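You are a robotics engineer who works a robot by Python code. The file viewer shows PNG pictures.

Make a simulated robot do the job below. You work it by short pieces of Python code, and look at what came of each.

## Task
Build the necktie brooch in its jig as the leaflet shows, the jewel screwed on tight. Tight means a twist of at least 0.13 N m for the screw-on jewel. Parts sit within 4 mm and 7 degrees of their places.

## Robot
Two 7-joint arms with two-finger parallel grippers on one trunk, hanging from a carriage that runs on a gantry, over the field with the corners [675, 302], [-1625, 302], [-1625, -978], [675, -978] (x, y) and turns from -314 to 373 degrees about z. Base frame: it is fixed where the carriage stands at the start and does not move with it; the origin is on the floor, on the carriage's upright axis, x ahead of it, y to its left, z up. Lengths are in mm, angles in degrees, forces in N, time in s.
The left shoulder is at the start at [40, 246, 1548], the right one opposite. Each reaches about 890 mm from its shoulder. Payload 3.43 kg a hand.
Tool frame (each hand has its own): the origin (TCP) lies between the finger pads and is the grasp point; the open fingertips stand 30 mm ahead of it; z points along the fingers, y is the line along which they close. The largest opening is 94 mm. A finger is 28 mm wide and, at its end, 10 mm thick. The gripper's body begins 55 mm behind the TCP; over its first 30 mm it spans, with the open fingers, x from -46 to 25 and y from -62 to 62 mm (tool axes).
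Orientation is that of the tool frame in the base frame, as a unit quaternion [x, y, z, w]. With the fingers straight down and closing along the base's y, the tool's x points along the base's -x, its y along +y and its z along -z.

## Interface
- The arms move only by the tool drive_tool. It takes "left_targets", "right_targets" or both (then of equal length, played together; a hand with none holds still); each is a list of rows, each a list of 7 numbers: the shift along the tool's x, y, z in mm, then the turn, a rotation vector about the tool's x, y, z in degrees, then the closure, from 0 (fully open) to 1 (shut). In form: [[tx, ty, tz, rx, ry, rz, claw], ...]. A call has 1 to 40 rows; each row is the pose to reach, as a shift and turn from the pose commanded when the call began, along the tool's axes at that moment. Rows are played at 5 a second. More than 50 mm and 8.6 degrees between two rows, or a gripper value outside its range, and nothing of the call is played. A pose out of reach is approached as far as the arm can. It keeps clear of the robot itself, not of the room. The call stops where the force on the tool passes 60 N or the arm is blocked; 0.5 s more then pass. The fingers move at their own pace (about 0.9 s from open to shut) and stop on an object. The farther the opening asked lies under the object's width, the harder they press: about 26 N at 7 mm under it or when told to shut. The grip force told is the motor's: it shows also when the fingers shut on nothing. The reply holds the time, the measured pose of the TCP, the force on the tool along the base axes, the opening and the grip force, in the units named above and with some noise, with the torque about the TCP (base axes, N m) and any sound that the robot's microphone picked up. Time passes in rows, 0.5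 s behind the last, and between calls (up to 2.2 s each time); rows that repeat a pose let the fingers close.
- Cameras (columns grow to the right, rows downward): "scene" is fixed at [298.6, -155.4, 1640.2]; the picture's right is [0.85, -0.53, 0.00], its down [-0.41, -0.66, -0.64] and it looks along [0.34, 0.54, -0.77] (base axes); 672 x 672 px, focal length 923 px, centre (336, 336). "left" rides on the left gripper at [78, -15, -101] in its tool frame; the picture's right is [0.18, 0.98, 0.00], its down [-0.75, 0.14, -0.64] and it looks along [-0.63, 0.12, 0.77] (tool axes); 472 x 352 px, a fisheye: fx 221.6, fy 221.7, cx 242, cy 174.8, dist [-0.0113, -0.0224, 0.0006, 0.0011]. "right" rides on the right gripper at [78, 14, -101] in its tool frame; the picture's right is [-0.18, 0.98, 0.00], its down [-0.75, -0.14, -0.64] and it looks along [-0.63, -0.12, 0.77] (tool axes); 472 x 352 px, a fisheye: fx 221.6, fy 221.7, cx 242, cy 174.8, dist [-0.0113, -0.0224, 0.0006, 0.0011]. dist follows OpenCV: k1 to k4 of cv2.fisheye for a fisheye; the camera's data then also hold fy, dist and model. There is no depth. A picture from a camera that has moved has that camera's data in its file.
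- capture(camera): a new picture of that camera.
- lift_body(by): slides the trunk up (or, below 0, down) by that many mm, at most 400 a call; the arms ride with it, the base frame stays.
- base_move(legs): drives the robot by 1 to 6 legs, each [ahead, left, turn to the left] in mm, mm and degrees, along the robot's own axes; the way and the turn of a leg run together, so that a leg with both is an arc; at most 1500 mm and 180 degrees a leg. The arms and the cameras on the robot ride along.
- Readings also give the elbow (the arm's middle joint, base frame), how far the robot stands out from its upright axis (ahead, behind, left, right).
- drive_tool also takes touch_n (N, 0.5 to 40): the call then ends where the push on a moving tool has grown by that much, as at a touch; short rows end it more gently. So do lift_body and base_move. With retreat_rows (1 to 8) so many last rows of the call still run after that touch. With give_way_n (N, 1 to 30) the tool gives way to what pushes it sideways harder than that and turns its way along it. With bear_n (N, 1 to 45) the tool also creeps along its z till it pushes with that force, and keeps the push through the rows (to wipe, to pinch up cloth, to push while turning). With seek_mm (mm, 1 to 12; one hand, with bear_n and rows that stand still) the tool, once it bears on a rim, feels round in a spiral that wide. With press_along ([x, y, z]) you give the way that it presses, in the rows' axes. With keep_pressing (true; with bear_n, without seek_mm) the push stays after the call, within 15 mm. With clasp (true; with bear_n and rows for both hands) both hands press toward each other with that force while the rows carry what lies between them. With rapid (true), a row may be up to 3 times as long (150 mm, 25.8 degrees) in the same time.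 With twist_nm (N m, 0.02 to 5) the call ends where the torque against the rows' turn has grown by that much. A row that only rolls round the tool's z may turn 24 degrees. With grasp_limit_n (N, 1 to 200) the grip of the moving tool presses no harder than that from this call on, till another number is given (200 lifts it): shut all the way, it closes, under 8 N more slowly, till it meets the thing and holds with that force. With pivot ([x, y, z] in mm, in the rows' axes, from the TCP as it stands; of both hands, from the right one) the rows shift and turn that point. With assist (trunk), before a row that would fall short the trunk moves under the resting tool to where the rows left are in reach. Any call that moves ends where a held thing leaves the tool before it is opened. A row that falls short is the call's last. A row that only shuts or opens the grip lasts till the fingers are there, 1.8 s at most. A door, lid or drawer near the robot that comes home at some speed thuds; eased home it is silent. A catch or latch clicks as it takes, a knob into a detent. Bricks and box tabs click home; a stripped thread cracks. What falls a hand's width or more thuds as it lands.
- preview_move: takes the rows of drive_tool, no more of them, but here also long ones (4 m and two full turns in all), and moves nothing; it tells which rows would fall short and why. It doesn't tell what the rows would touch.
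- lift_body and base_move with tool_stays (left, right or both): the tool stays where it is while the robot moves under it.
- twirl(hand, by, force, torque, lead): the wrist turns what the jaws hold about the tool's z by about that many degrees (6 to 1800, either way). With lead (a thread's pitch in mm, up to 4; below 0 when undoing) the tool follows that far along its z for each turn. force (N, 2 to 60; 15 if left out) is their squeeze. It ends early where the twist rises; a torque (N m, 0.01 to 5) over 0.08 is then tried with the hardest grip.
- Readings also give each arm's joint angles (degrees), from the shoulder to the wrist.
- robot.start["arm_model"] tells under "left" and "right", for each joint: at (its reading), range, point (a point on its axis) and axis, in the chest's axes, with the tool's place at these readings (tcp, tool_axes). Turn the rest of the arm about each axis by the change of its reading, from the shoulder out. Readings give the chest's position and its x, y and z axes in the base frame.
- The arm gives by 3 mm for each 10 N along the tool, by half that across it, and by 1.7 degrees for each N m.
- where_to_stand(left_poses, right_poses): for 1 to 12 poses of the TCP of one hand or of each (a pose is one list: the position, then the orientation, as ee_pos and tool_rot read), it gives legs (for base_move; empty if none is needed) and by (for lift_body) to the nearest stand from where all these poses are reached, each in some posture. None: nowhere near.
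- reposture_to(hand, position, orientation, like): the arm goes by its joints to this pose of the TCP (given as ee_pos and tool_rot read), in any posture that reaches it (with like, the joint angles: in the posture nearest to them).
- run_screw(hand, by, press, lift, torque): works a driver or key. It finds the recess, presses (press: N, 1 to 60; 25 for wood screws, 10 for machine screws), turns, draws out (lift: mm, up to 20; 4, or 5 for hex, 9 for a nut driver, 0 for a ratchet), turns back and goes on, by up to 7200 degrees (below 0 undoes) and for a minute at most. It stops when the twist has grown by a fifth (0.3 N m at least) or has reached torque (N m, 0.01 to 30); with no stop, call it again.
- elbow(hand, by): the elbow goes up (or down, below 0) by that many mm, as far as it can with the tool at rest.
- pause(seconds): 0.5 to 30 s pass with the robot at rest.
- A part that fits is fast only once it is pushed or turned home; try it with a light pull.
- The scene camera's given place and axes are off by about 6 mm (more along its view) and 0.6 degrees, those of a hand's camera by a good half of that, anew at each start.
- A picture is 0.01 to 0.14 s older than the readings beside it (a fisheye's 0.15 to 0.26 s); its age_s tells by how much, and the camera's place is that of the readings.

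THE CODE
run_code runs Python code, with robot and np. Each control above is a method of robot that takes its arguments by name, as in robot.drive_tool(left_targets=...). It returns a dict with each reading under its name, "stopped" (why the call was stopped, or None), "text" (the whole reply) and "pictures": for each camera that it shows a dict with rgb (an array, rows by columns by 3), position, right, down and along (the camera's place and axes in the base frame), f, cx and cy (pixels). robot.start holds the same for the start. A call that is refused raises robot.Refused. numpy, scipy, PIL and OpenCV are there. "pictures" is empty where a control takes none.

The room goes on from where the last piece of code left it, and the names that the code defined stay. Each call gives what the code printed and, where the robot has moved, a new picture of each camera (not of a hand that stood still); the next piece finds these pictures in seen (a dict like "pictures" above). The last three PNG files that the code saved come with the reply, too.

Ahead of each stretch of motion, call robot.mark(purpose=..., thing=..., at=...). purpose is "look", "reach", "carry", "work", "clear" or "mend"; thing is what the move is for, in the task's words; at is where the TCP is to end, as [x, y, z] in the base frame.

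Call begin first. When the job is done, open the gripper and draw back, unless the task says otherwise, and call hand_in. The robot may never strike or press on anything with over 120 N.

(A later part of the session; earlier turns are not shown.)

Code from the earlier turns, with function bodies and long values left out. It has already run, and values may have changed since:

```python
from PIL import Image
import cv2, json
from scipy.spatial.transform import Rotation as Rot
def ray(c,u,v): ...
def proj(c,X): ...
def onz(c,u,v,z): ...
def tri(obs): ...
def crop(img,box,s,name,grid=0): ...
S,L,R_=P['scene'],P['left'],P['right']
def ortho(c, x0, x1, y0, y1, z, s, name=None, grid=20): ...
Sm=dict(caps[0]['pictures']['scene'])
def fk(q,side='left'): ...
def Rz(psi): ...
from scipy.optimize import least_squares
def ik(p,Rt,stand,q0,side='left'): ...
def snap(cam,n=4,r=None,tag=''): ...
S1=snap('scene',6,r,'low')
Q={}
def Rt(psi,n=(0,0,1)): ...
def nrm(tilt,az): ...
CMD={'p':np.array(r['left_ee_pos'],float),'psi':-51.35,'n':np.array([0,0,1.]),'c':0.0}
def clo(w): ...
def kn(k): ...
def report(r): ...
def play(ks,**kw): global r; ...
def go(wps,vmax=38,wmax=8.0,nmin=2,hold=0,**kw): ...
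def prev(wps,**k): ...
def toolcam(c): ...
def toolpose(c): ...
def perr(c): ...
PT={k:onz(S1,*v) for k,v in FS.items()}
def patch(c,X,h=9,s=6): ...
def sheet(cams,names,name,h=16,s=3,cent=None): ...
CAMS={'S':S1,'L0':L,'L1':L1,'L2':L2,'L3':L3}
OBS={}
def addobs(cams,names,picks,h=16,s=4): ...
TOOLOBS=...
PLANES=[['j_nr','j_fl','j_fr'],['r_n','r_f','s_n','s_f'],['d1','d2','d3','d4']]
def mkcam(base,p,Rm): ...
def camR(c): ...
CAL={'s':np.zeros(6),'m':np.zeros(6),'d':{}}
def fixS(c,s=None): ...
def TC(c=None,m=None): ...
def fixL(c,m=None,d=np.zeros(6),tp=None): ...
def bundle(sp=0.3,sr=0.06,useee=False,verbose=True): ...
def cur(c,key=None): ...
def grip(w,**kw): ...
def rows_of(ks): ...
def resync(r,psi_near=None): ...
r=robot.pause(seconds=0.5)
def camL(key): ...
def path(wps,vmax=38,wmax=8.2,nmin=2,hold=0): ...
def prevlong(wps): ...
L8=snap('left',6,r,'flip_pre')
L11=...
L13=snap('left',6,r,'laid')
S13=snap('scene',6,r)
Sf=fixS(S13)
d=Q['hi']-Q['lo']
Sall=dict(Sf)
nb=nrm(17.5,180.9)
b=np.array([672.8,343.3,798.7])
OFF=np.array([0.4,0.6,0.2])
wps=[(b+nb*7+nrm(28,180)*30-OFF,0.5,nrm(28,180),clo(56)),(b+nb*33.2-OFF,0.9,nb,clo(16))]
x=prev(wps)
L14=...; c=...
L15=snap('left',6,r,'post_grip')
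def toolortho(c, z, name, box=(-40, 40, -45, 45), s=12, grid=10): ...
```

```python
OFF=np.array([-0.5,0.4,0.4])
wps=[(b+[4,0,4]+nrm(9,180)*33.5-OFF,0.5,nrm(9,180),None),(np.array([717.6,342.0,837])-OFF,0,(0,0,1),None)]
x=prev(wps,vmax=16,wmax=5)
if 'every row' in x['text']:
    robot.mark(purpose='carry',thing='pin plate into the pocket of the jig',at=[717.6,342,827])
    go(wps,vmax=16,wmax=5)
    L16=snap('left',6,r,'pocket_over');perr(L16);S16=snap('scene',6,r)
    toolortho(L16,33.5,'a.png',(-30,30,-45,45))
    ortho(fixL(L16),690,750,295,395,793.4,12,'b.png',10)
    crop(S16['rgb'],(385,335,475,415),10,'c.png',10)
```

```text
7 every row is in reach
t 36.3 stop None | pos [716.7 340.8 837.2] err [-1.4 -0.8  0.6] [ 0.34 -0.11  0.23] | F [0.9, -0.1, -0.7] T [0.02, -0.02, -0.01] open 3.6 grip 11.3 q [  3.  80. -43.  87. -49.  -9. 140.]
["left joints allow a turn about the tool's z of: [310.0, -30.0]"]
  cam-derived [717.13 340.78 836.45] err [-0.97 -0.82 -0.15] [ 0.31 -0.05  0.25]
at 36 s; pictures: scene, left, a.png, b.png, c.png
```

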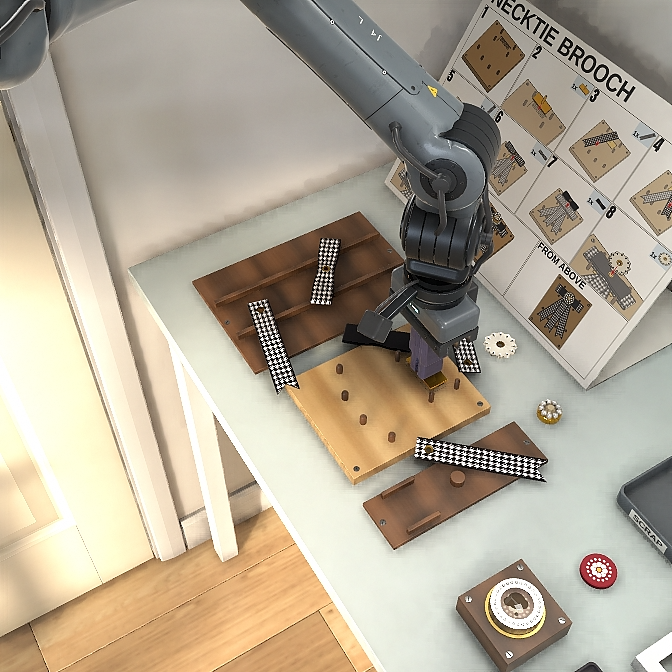

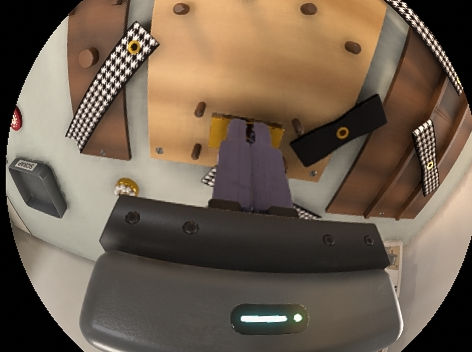

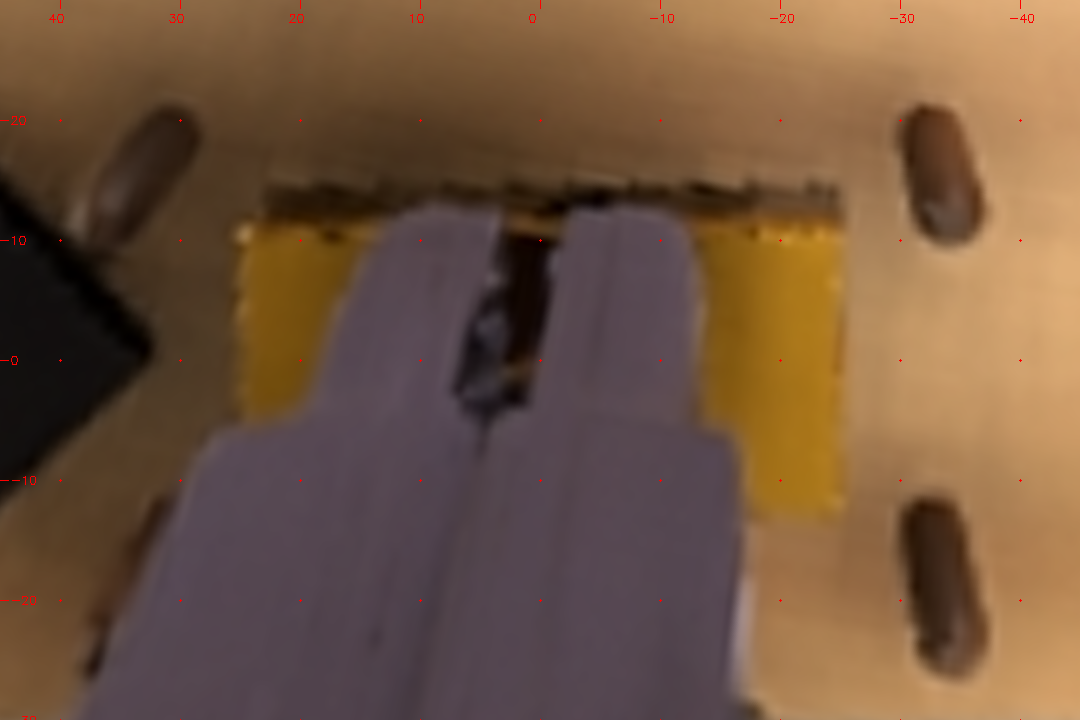

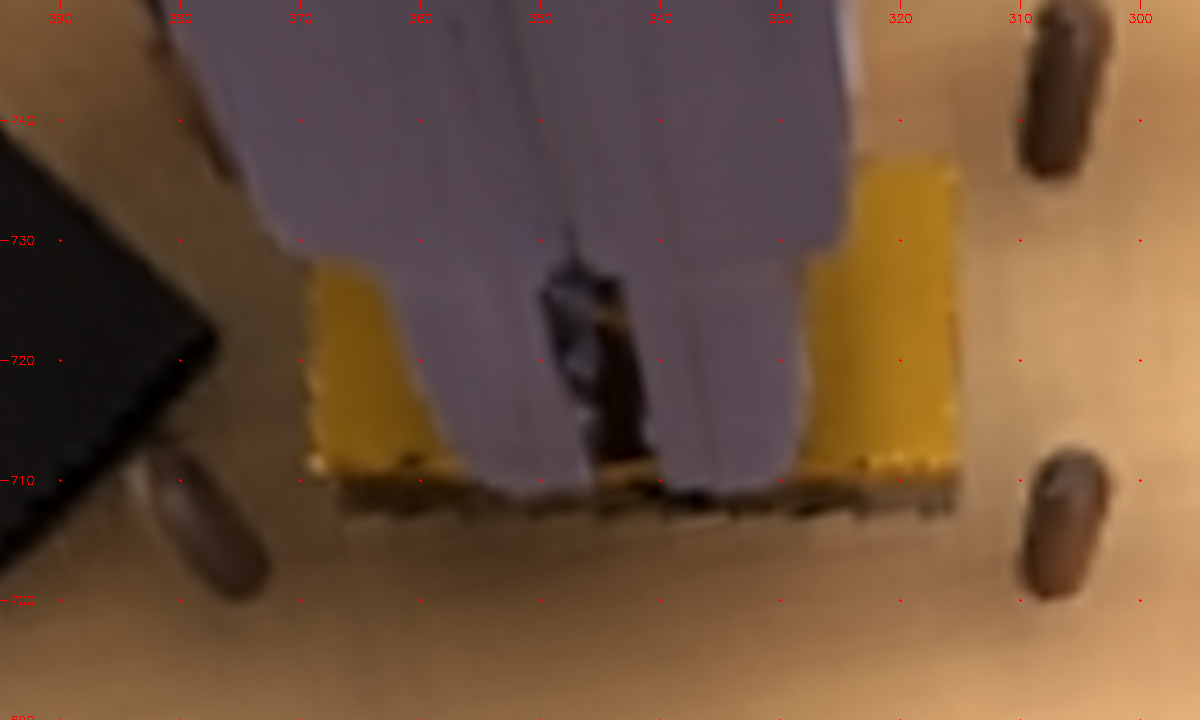

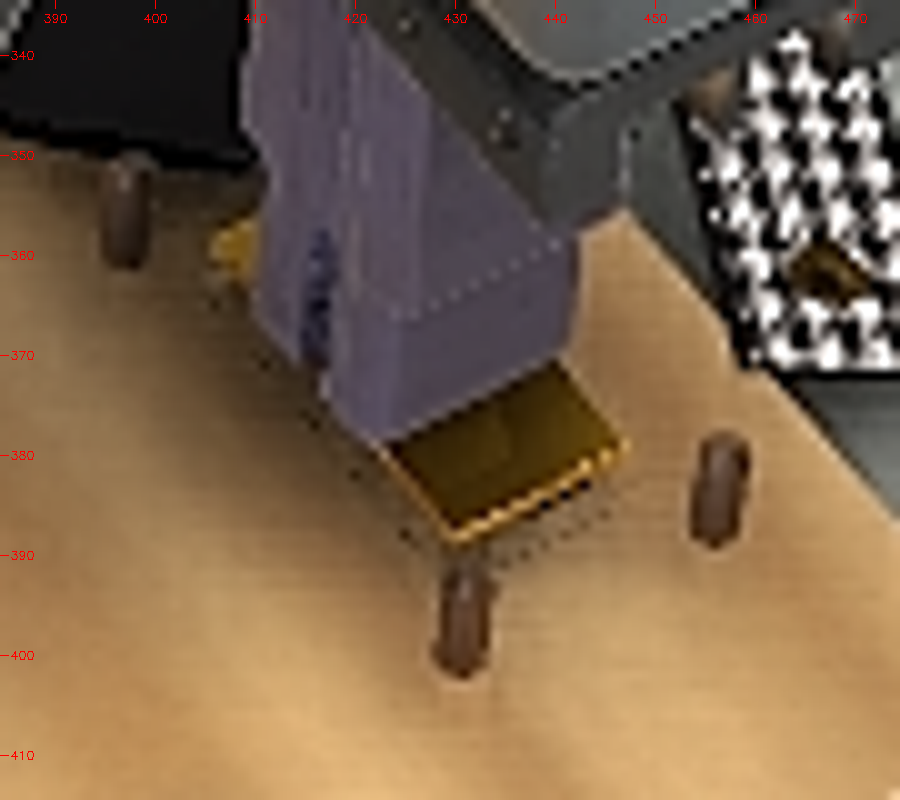

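```python
Sf=fixS(S16);c=fixL(L16)
for z in (801.5,803): print(z,[onz(Sf,*uv,z).round(1) for uv in ((429.8,388.2),(447.3,378.6),(405.2,358.8))])
CAMS['L16']=L16;CAMS['L14']=L14;CAMS['L8']=L8;CAMS['L11']=L11
VC={k:fixL(CAMS[k]) for k in('L16','L14','L8','L11')}
NM=['j_nr','j_fl','j_fr','s_n','s_f','r_f','eC','eK','eH','eA']
sheet(VC,NM,'a.png',8,8)
```

```text
801.5 [array([706.4, 317.7, 801.5]), array([731.2, 318.5, 801.5]), array([706.3, 367.1, 801.5])]
803 [array([705.7, 316.8, 803. ]), array([730.4, 317.6, 803. ]), array([705.6, 366.1, 803. ])]
at 36 s; pictures: a.png
```

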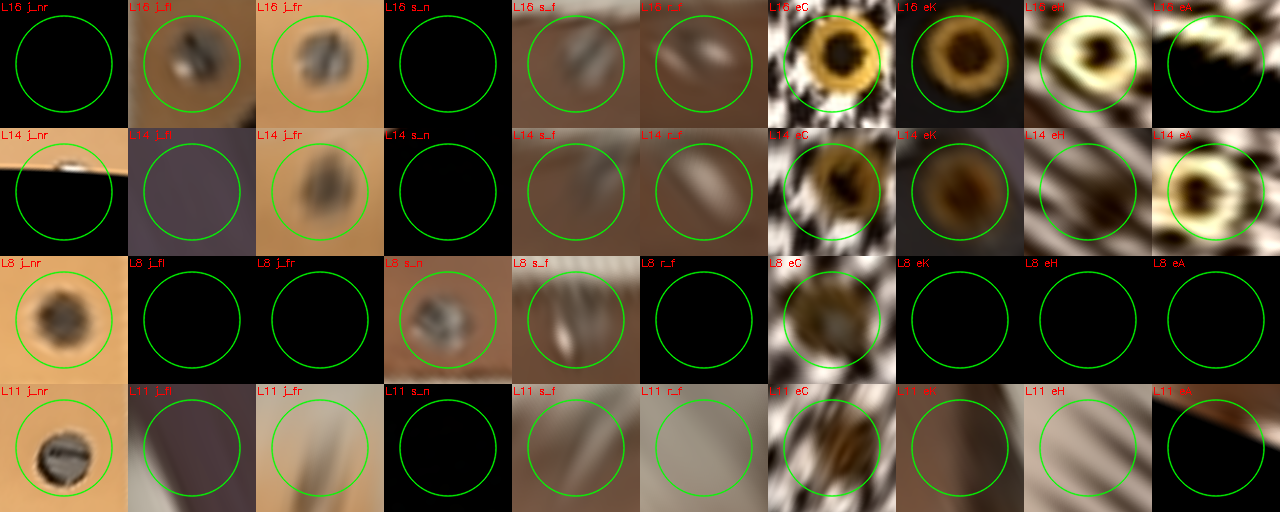

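```python
addobs(VC,NM,[(196,57),(325,59),(589,56),(843,56),(968,53),(1097,52),(327,185),(963,194),(1198,194),(63,320),(440,323),(64,459)],8,8)
def touch_down(p,vmax=2.0,f=2.5,**kw):
    p0=CMD['p'].copy();k0=(CMD['psi'],CMD['n'].copy())
    go(p if isinstance(p,list) else [(p,None,None,None)],vmax=vmax,touch_n=f,**kw)
    c=snap('left',6,r,'touch')
    if r['stopped']:
        z=(toolpose(c)[0][2]+r['left_ee_pos'][2])/2-OFF[2]
        CMD['p'][2]=max(z,CMD['p'][2]);print('cmd z ~',CMD['p'][2].round(2))
    perr(c);return c
p=CMD['p']+[1.1,0.1,0]
L17=touch_down([(p-[0,0,3],None,None,None),(np.r_[p[:2],824.5],None,None,None)],2.0,3.0)
S17=snap('scene',6,r)
toolortho(L17,33.5,'a.png',(-30,30,-45,45))
ortho(fixS(S17),690,750,295,395,793.4,12,'b.png',10)
```

```text
t 38.0 stop stopped in row 6 (left hand): the force on the tool changed by as much as was asked; the commanded pose now lies on the row's line, as far along as the tool got | pos [718.9 342.4 830.1] err [-0.3  0.7  5.6] [ 0.34 -0.11  0.34] | F [0.3, -0.3, -0.3] T [0.0, 0.02, -0.02] open 3.6 grip 11.3 q [  3.  78. -43.  85. -49.  -9. 139.]
["left joints allow a turn about the tool's z of: [310.0, -60.0]", "stopped in row 6 (left hand): the force on the tool changed by as much as was asked; the commanded pose now lies on the row's line, as far along as the tool got"]
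STOPPED: CMD must be resynced
cmd z ~ 829.74
  cam-derived [718.34 341.11 830.18] err [-0.86 -0.59  0.44] [ 0.29 -0.08  0.37]
at 38 s; pictures: scene, left, a.png, b.png
```

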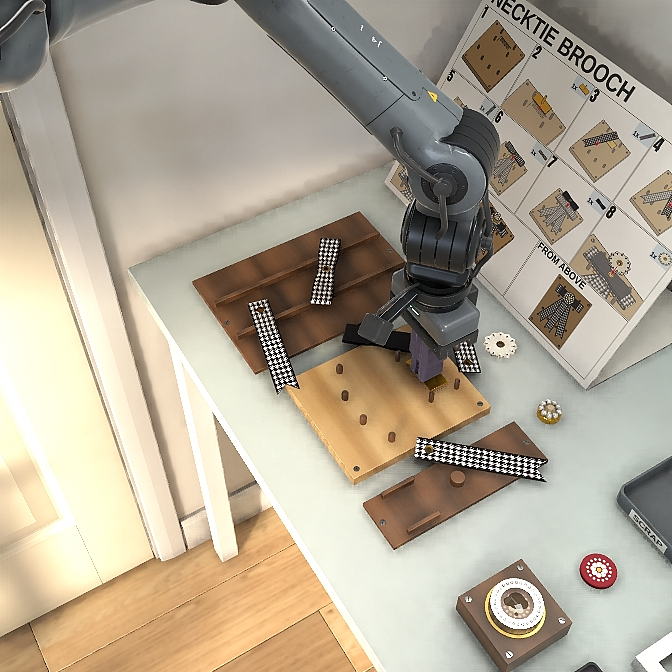

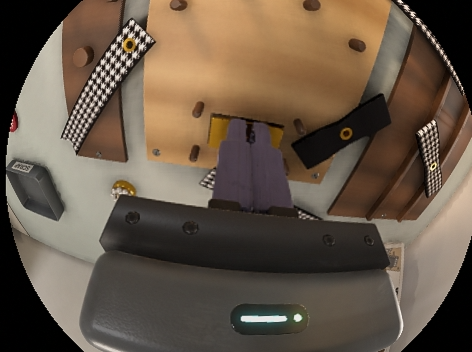

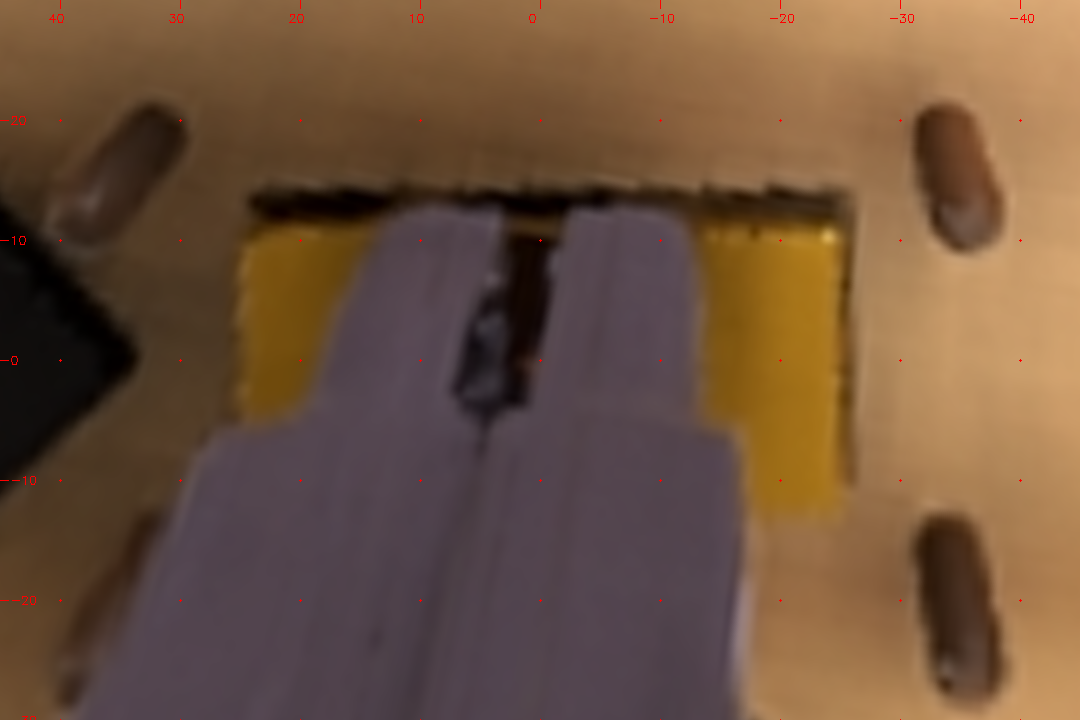

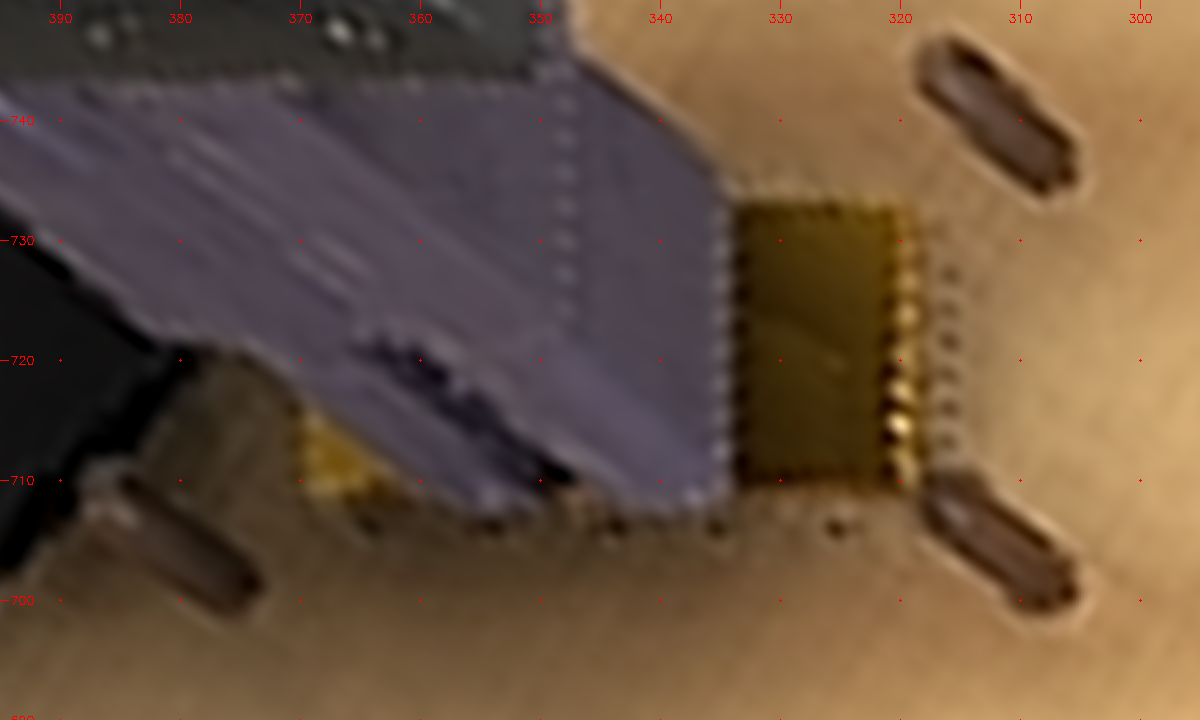

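```python
robot.mark(purpose='work',thing='pin plate pressed home in the pocket',at=[717.5,341.8,827.5])
p=CMD['p']+[-1.1,-0.6,0]
ks=[np.r_[p-[0,0,dz],0,0,0,1] for dz in (0,0.3,1.3,2.3,3.3,4.3,5.3)]
play(ks,touch_n=4.0)
L18=snap('left',6,r,'touch');S18=snap('scene',6,r)
if r['stopped']: CMD['p'][2]=(toolpose(L18)[0][2]+r['left_ee_pos'][2])/2-OFF[2]
perr(L18)
toolortho(L18,33.5,'a.png',(-30,30,-45,45))
ortho(fixS(S18),690,750,295,395,793.4,12,'b.png',10)
```

```text
t 39.7 stop None | pos [718.  342.9 826.2] err [-0.1  1.8  1.8] [0.23 0.   0.34] | F [-0.9, -0.1, 1.8] T [-0.02, 0.08, -0.04] open 3.6 grip 11.5 q [  3.  78. -44.  85. -49.  -9. 138.]
["left joints allow a turn about the tool's z of: [310.0, -70.0]"]
  cam-derived [717.07 339.45 826.97] err [-1.03 -1.65  2.53] [ 0.25 -0.08  0.23]
at 40 s; pictures: scene, left, a.png, b.png
```

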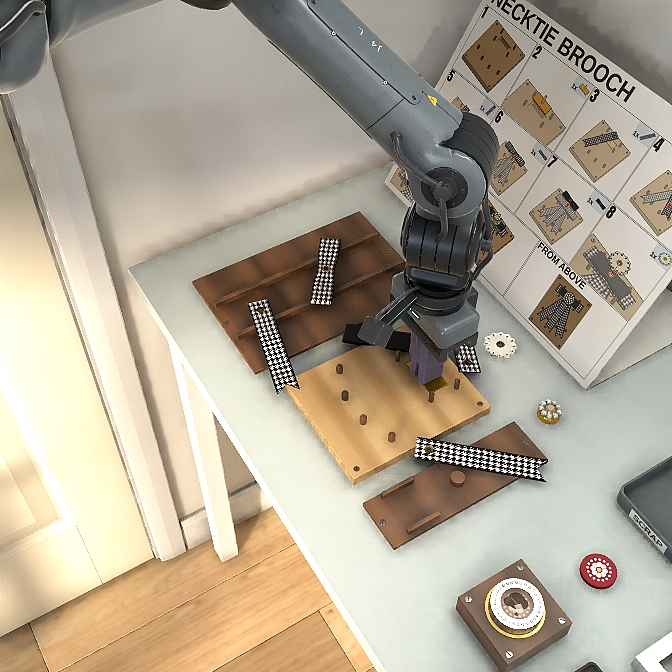

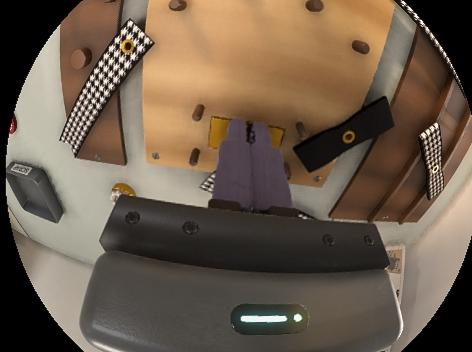

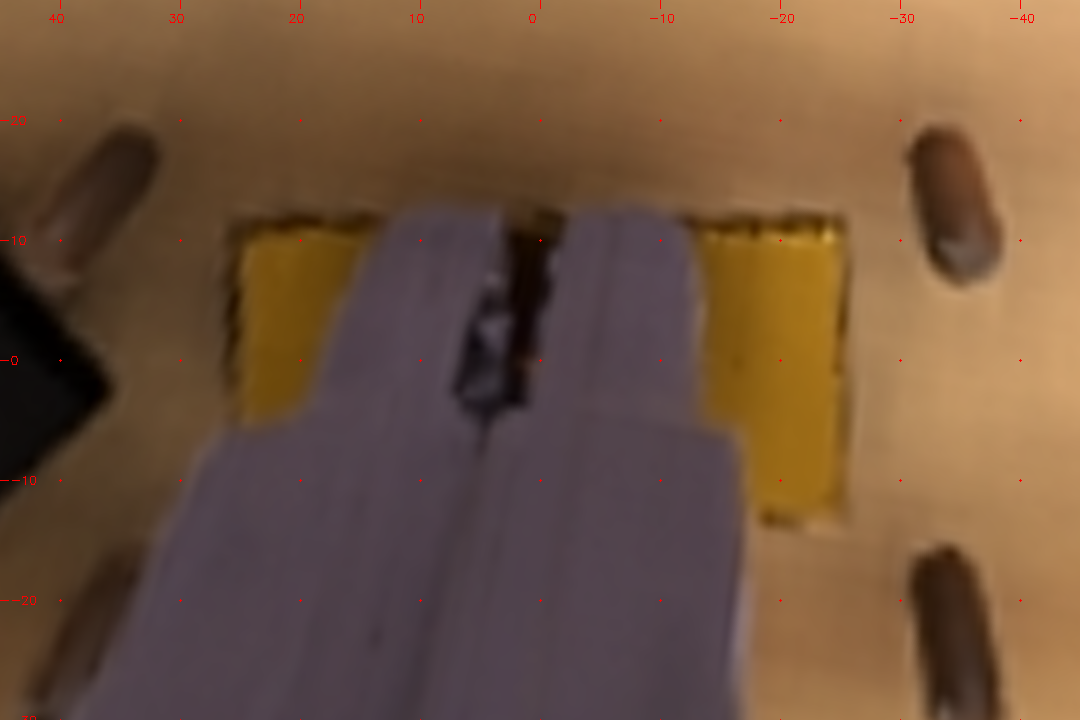

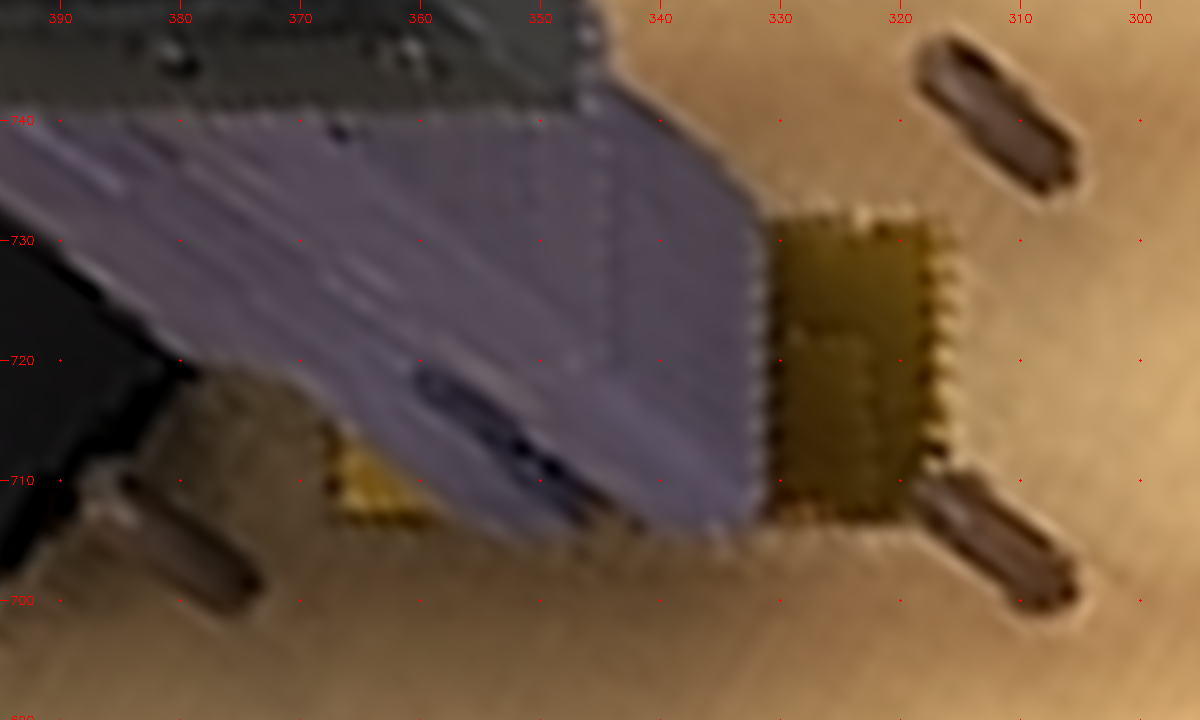

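```python
CMD['p'][2]=825.6
CAMS['L18']=L18
bundle(sp=0.7)
for k in ('j_nr','j_fl','j_fr','eA','eB','eC','eH','eK','ros','jew'):print(k,PT[k].round(1))
def frame(az,pitch,roll):
    # x: along azimuth, rising by pitch; z up
    return Rot.from_euler('ZYX',[az,-pitch,roll],degrees=True)
def planeview(c,O,Rm,box,s,gray=False):
    x0,x1,y0,y1=box
    xx=x0+(np.arange(int((x1-x0)*s))+.5)/s;yy=y1-(np.arange(int((y1-y0)*s))+.5)/s
    G=np.stack([*np.meshgrid(xx,yy),np.zeros((len(yy),len(xx)))],-1)
    uv=proj(c,O+G@Rm.as_matrix().T).astype(np.float32)
    im=c['rgb'].astype(np.float32).mean(2) if gray else c['rgb']
    return cv2.remap(im,uv[...,0],uv[...,1],cv2.INTER_CUBIC)
def showplane(cams,O,Rm,name,box=(-140,20,-20,20),s=7,w=11):
    out=[]
    for k,c in cams.items():
        a=planeview(c,O,Rm,box,s).copy();cv2.putText(a,k,(2,14),0,0.5,(255,0,0),1)
        P_=lambda x,y:(int(round((x-box[0])*s)),int(round((box[3]-y)*s)))
        for x in range(int(np.ceil(box[0]/10))*10,int(box[1]),10):
            for y in (-w,w): cv2.circle(a,P_(x,y),2,(255,0,0),-1)
        cv2.circle(a,P_(0,0),2,(0,255,0),-1);out.append(a)
    Image.fromarray(np.vstack(out)).save(name)
V={'S':fixS(S1),'L3':camL('L3'),'L7':camL('L7'),'L16':camL('L16')}
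showplane(V,PT['eC'],frame(137,3,0),'a.png')
```

```text
cost 35.6
S rms 0.16  []
L0 rms 0.23 [ 0.11 -0.03  0.6  -0.02 -0.02  0.02] []
L1 rms 0.41 [ 0.26 -0.01  0.11  0.01 -0.   -0.  ] [('pb', array([-0.,  1.]))]
L2 rms 0.19 [-1.09 -0.43 -0.95  0.    0.01 -0.03] []
L3 rms 0.2 [ 0.85 -0.24  0.4  -0.   -0.02  0.01] []
L4 rms 0.17 [-0.24  0.54  0.91  0.   -0.   -0.01] []
L7 rms 0.13 [ 0.1   0.19 -0.35 -0.    0.01  0.  ] []
L16 rms 0.14 [-0.82  0.29 -0.08  0.   -0.    0.01] []
L14 rms 0.11 [ 0.27  0.03 -0.73  0.01  0.   -0.01] []
L8 rms 0.21 [ 0.05 -0.5  -0.01 -0.   -0.    0.  ] []
L11 rms 0.03 [ 0.3   0.23  0.1   0.   -0.    0.  ] []
tips [[-0.5, -0.3], [-1.6, 0.9], [0.9, 0.3], [-0.8, -0.4], [-1.7, 0.7]]
scene [-0.32 -3.35 -2.02  0.27  0.09  0.52] mount [-1.35 -1.39  0.8   0.04 -0.33  0.1 ]
sd mount [0.43 0.51 0.69 0.09 0.1  0.11]
j_nr [583.2 275.9 792.4]
j_fl [746.3 408.4 792.4]
j_fr [746.6 276.1 792.4]
eA [601.4 524.1 796.5]
eB [766.8 328.1 797.5]
eC [662.6 256.  792.6]
eH [702.4 539.2 801. ]
eK [699.7 414.4 797.4]
ros [824.9 338.6 782.5]
jew [812.9 232.1 789.5]
at 40 s; pictures: a.png
```

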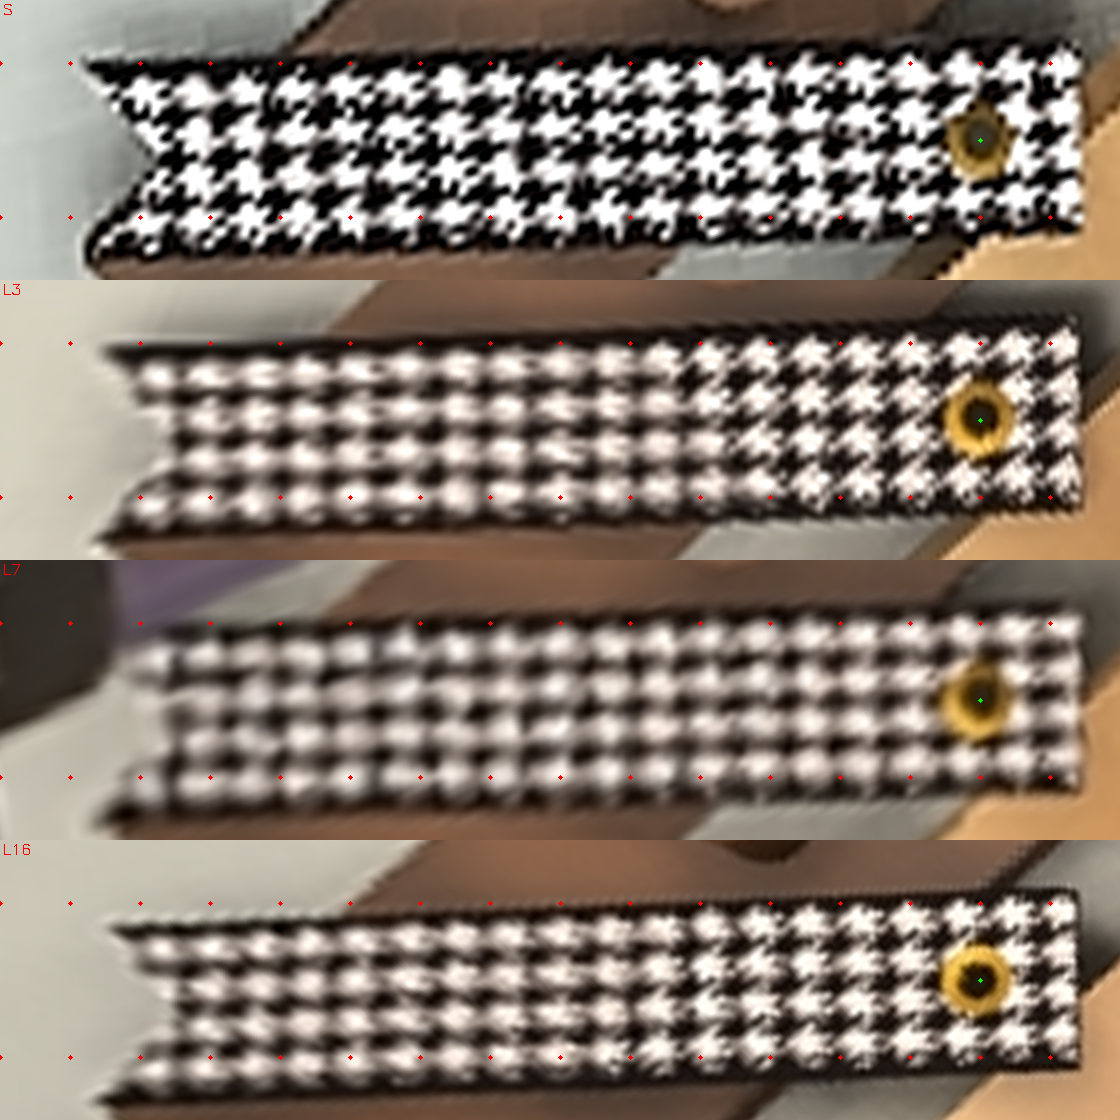

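```python
import inspect
from scipy.optimize import minimize
ZPRI={'j_nr':(793.2,0.3)}
def bundle(sp=0.7,sr=0.06,verbose=False):
    names=sorted({k for _,k in OBS});hc=[k for k in CAMS if not k.startswith('S') and any(a==k for a,_ in OBS)]
    tps={k:toolpose(CAMS[k]) for k in hc}
    mu=np.array([np.r_[(np.array(CAMS[k]['r']['left_ee_pos'])-tps[k][0])/2,0,0,0] for k in hc])
    x0=np.r_[CAL['s'],CAL['m'],np.ravel([CAL['d'].get(k,np.zeros(6)) for k in hc]),np.ravel([PT[k] for k in names])]
    by={}
    for (ck,k),uv in OBS.items(): by.setdefault(ck,[]).append((names.index(k),uv,k))
    def f(x,show=False):
        s,m=x[:6],x[6:12];D=x[12:12+6*len(hc)].reshape(-1,6);X=x[12+6*len(hc):].reshape(-1,3)
        res=[s/np.array([5,5,5,.5,.5,.5]),m/np.array([2.5,2.5,2.5,.3,.3,.3]),((D-mu)/np.array([sp]*3+[sr]*3)).ravel(),((X-x0[12+6*len(hc):].reshape(-1,3))/50).ravel()]
        for ck,o in by.items():
            c=fixS(S,s) if ck.startswith('S') else fixL(CAMS[ck],m,D[hc.index(ck)],tps[ck])
            e=proj(c,X[[i for i,_,_ in o]])-np.array([uv for _,uv,_ in o]);res.append(e.ravel()/0.3)
            if show: print(ck,'rms',np.sqrt((e**2).mean()).round(2),'' if ck.startswith('S') else D[hc.index(ck)].round(2),[(k,ee.round(1)) for (_,_,k),ee in zip(o,e) if np.abs(ee).max()>0.8])
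        e=proj(TC(None,m),np.array([a for a,_ in TOOLOBS]))-np.array([b for _,b in TOOLOBS]);res.append(e.ravel()/1.5)
        for pl in PLANES:
            z=np.array([X[names.index(k),2] for k in pl if k in names]);res.append((z-z.mean())/0.1)
        res.append(np.array([(X[names.index(k),2]-z)/sd for k,(z,sd) in ZPRI.items()]))
        return np.concatenate(res)
    so=least_squares(f,x0,loss='soft_l1',f_scale=2.0,x_scale='jac');x=so.x
    if verbose: f(x,True)
    print('cost',round(so.cost,1),'scene',x[:6].round(2),'mount',x[6:12].round(2))
    CAL.update(s=x[:6],m=x[6:12],d=dict(zip(hc,x[12:12+6*len(hc)].reshape(-1,6))))
    for k,X in zip(names,x[12+6*len(hc):].reshape(-1,3)):PT[k]=X
TOOLOBS.append(([14,0,30],[249.2,120.3]))
bundle()
def bp(a,s): 
    a=cv2.GaussianBlur(a,(0,0),0.9*s)-cv2.GaussianBlur(a,(0,0),3*s);a=a-a.mean();return a/np.linalg.norm(a)
def fitplane(cams,O,az,pitch,roll,box=(-112,12,-11,11),s=1.5,grid=True):
    cs=list(cams.values())
    def sc(x):
        I=[bp(planeview(c,O+[0,0,x[0]],frame(az,x[1],x[2]),box,s,True),s) for c in cs]
        return -np.mean([(I[i]*I[j]).sum() for i in range(len(I)) for j in range(i)])
    G=[(sc([0,pitch+a,roll+b]),[0,pitch+a,roll+b]) for a in np.arange(-5,5.1,0.5) for b in (-12,-6,0,6,12)] if grid else [(0,[0,pitch,roll])]
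    x0=np.array(min(G)[1],float)
    so=minimize(sc,x0,method='Nelder-Mead',options=dict(initial_simplex=[x0,x0+[1,0,0],x0+[0,.5,0],x0+[0,0,3]],xatol=.02,fatol=1e-4));x=so.x
    O2=O+[0,0,x[0]]
    azs=az+np.arange(-4,4.01,0.1)
    v=[sum(np.var(bp(planeview(c,O2,frame(a,x[1],x[2]),box,s,True),s).mean(1)) for c in cs) for a in azs]
    a=azs[int(np.argmax(v))]
    print('ncc',round(-so.fun,2),'O',O2.round(1),'az',round(a,1),'pitch',x[1].round(1),'roll',x[2].round(1))
    return O2,a,x[1],x[2]
V={'S':fixS(S1),'L3':camL('L3'),'L7':camL('L7'),'L16':camL('L16')}
TCp=fitplane(V,PT['eC'],138.8,3,0)
showplane(V,TCp[0],frame(*TCp[1:]),'a.png',w=13)
V={'S':fixS(S1),'L2':camL('L2'),'L7':camL('L7')}
TBp=fitplane({k:V[k] for k in('S','L7')},PT['eB'],244,6,0)
showplane(V,TBp[0],frame(*TBp[1:]),'b.png',w=13)
V={'S':fixS(S1),'L14':camL('L14'),'L0':camL('L0')}
TAp=fitplane({k:V[k] for k in('S','L14')},PT['eA'],76,0,0)
showplane(V,TAp[0],frame(*TAp[1:]),'c.png',w=13)
```

```text
cost 45.0 scene [ 0.07 -3.61 -1.96  0.31  0.12  0.52] mount [-1.32 -1.64  0.11  0.03 -0.31  0.1 ]
ncc 0.95 O [662.4 256.  793.5] az 139.3 pitch 3.8 roll -4.3
ncc 0.88 O [767.  328.6 792.6] az 244.4 pitch 4.3 roll -9.1
ncc 0.91 O [601.3 524.3 795.7] az 76.3 pitch 0.7 roll 0.3
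at 40 s; pictures: a.png, b.png, c.png
```

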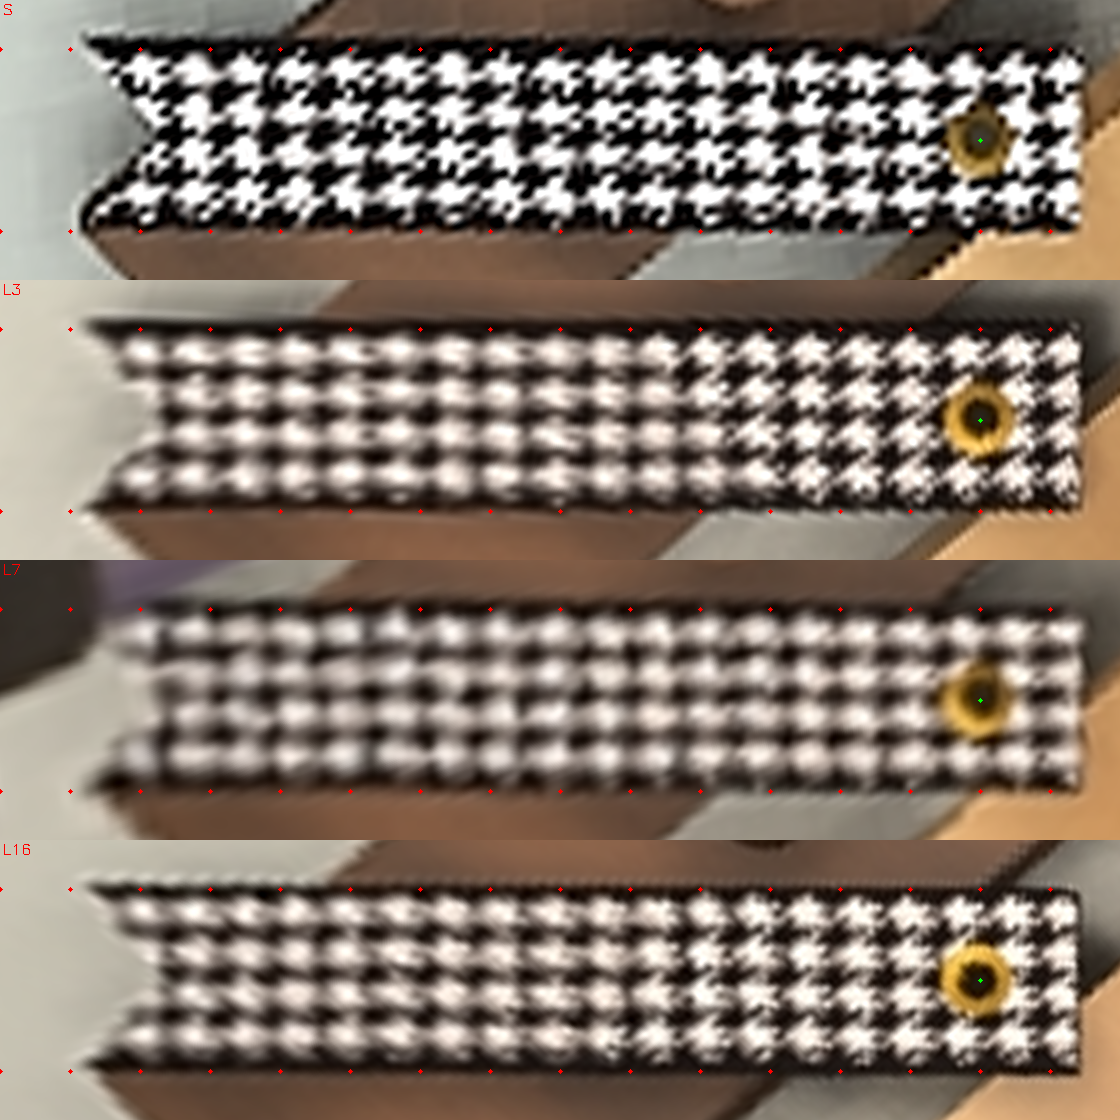

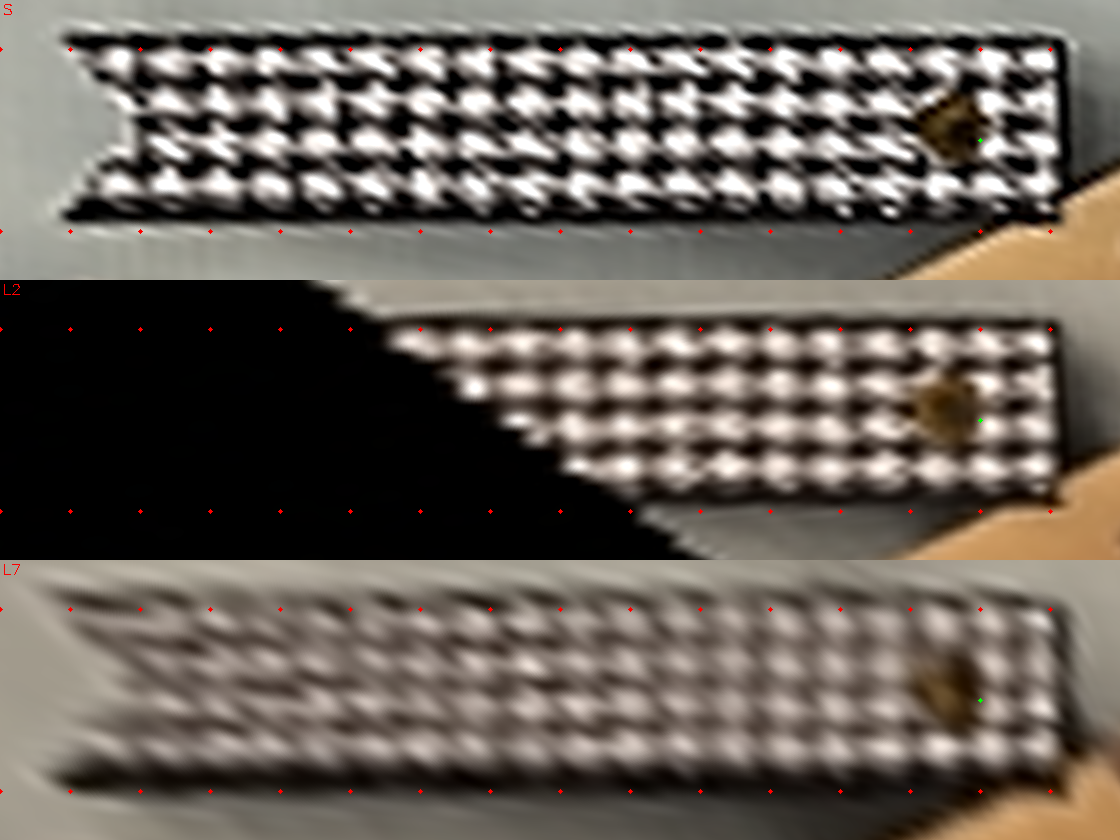

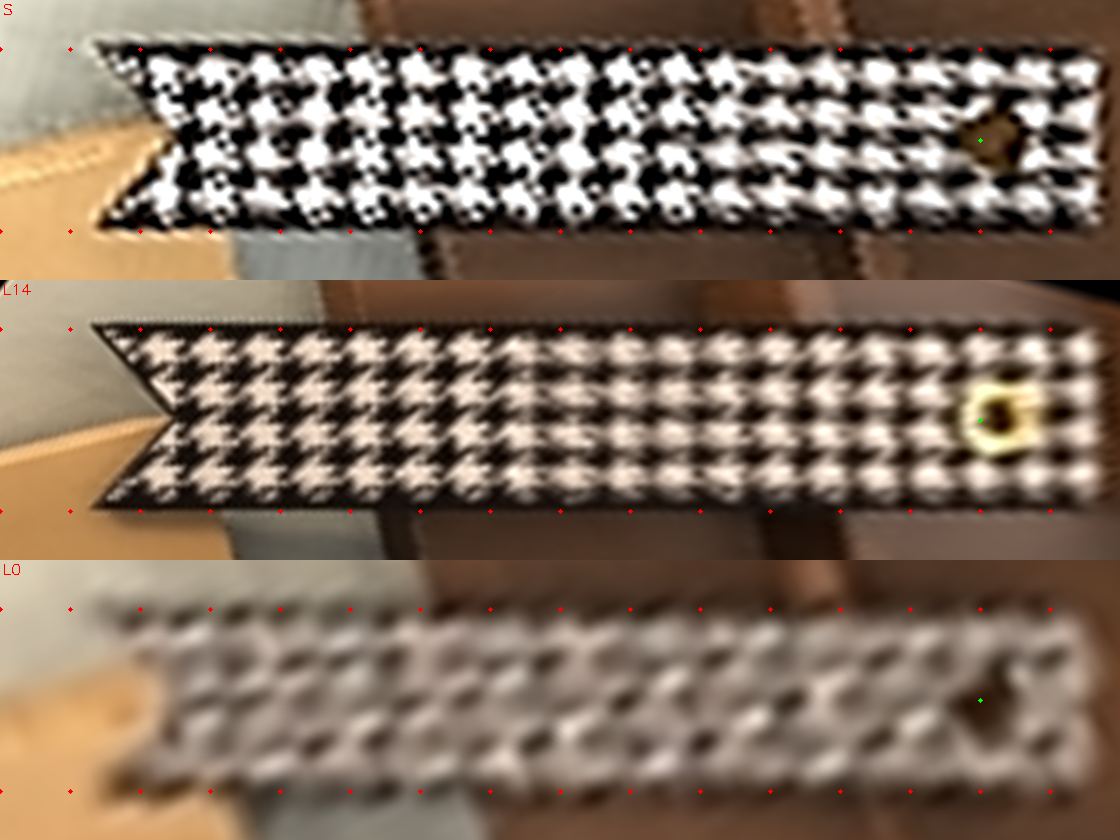

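```python
TBOX=(-132,18,-15,15);TS=4
TEMPL=np.mean([planeview(camL(k),TCp[0]+frame(*TCp[1:]).apply(o),frame(*TCp[1:]),TBOX,TS,True) for k,o in (('L16',[-0.4,0.1,0]),('L3',[0,0.2,0]),('L4',[0,0.2,0]))],0)
def grasp_pose(O,az,pitch,roll,gx,depth,useroll=0.0):
    Rm=frame(az,pitch,roll);g=O+Rm.apply([-gx,0,0]);n=frame(az,pitch,useroll).apply([0,0,1])
    return g+n*(30-depth),n
pC,nC=grasp_pose(*TCp,57,3.6);print(pC,nC)
OFF=np.array([-0.4,0.0,0.4])
robot.mark(purpose='clear',thing='pin plate',at=[718,342,860])
grip(18)
wps=[(CMD['p']+[0,0,30],-3,None,clo(24)),([710,270,862],-25,None,clo(34)),(pC+nC*12-OFF,TCp[1]-180,nC,clo(36))]
x=prev(wps)
if 'every row' in x['text']:
    robot.mark(purpose='reach',thing='first ribbon tail',at=[float(v) for v in pC])
    go(wps)
    L19=snap('left',6,r,'C_hover');perr(L19);S19=snap('scene',6,r)
    ortho(fixS(S19),690,750,295,395,793.2,12,'a.png',10)
    toolortho(L19,38.4,'b.png',(-50,90,-50,50),7)
```

```text
[706.78790032 217.76910583 816.07005349] [ 0.04990642 -0.04292629  0.99783099]
t 40.5 stop None | pos [719.1 341.1 826.1] err [1.  0.  0.5] [0.23 0.   0.23] | F [-0.3, 0.5, 0.2] T [-0.01, 0.01, 0.01] open 17.8 grip 0.0 q [  3.  78. -44.  84. -49.  -9. 138.]
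["left joints allow a turn about the tool's z of: [310.0, -70.0]"]
8 every row is in reach
t 42.6 stop None | pos [707.1 218.7 826.5] err [-0.7  1.4 -1.1] [0.15 0.2  0.31] | F [-0.4, 0.1, 0.2] T [0.01, -0.01, 0.02] open 35.9 grip 0.0 q [ 23.  61. -46.  77. -69. -20. 102.]
["left joints allow a turn about the tool's z of: [290.0, -80.0]"]
  cam-derived [707.24 218.63 827.5 ] err [-0.54  1.38 -0.14] [0.09 0.13 0.28]
at 43 s; pictures: scene, left, a.png, b.png
```

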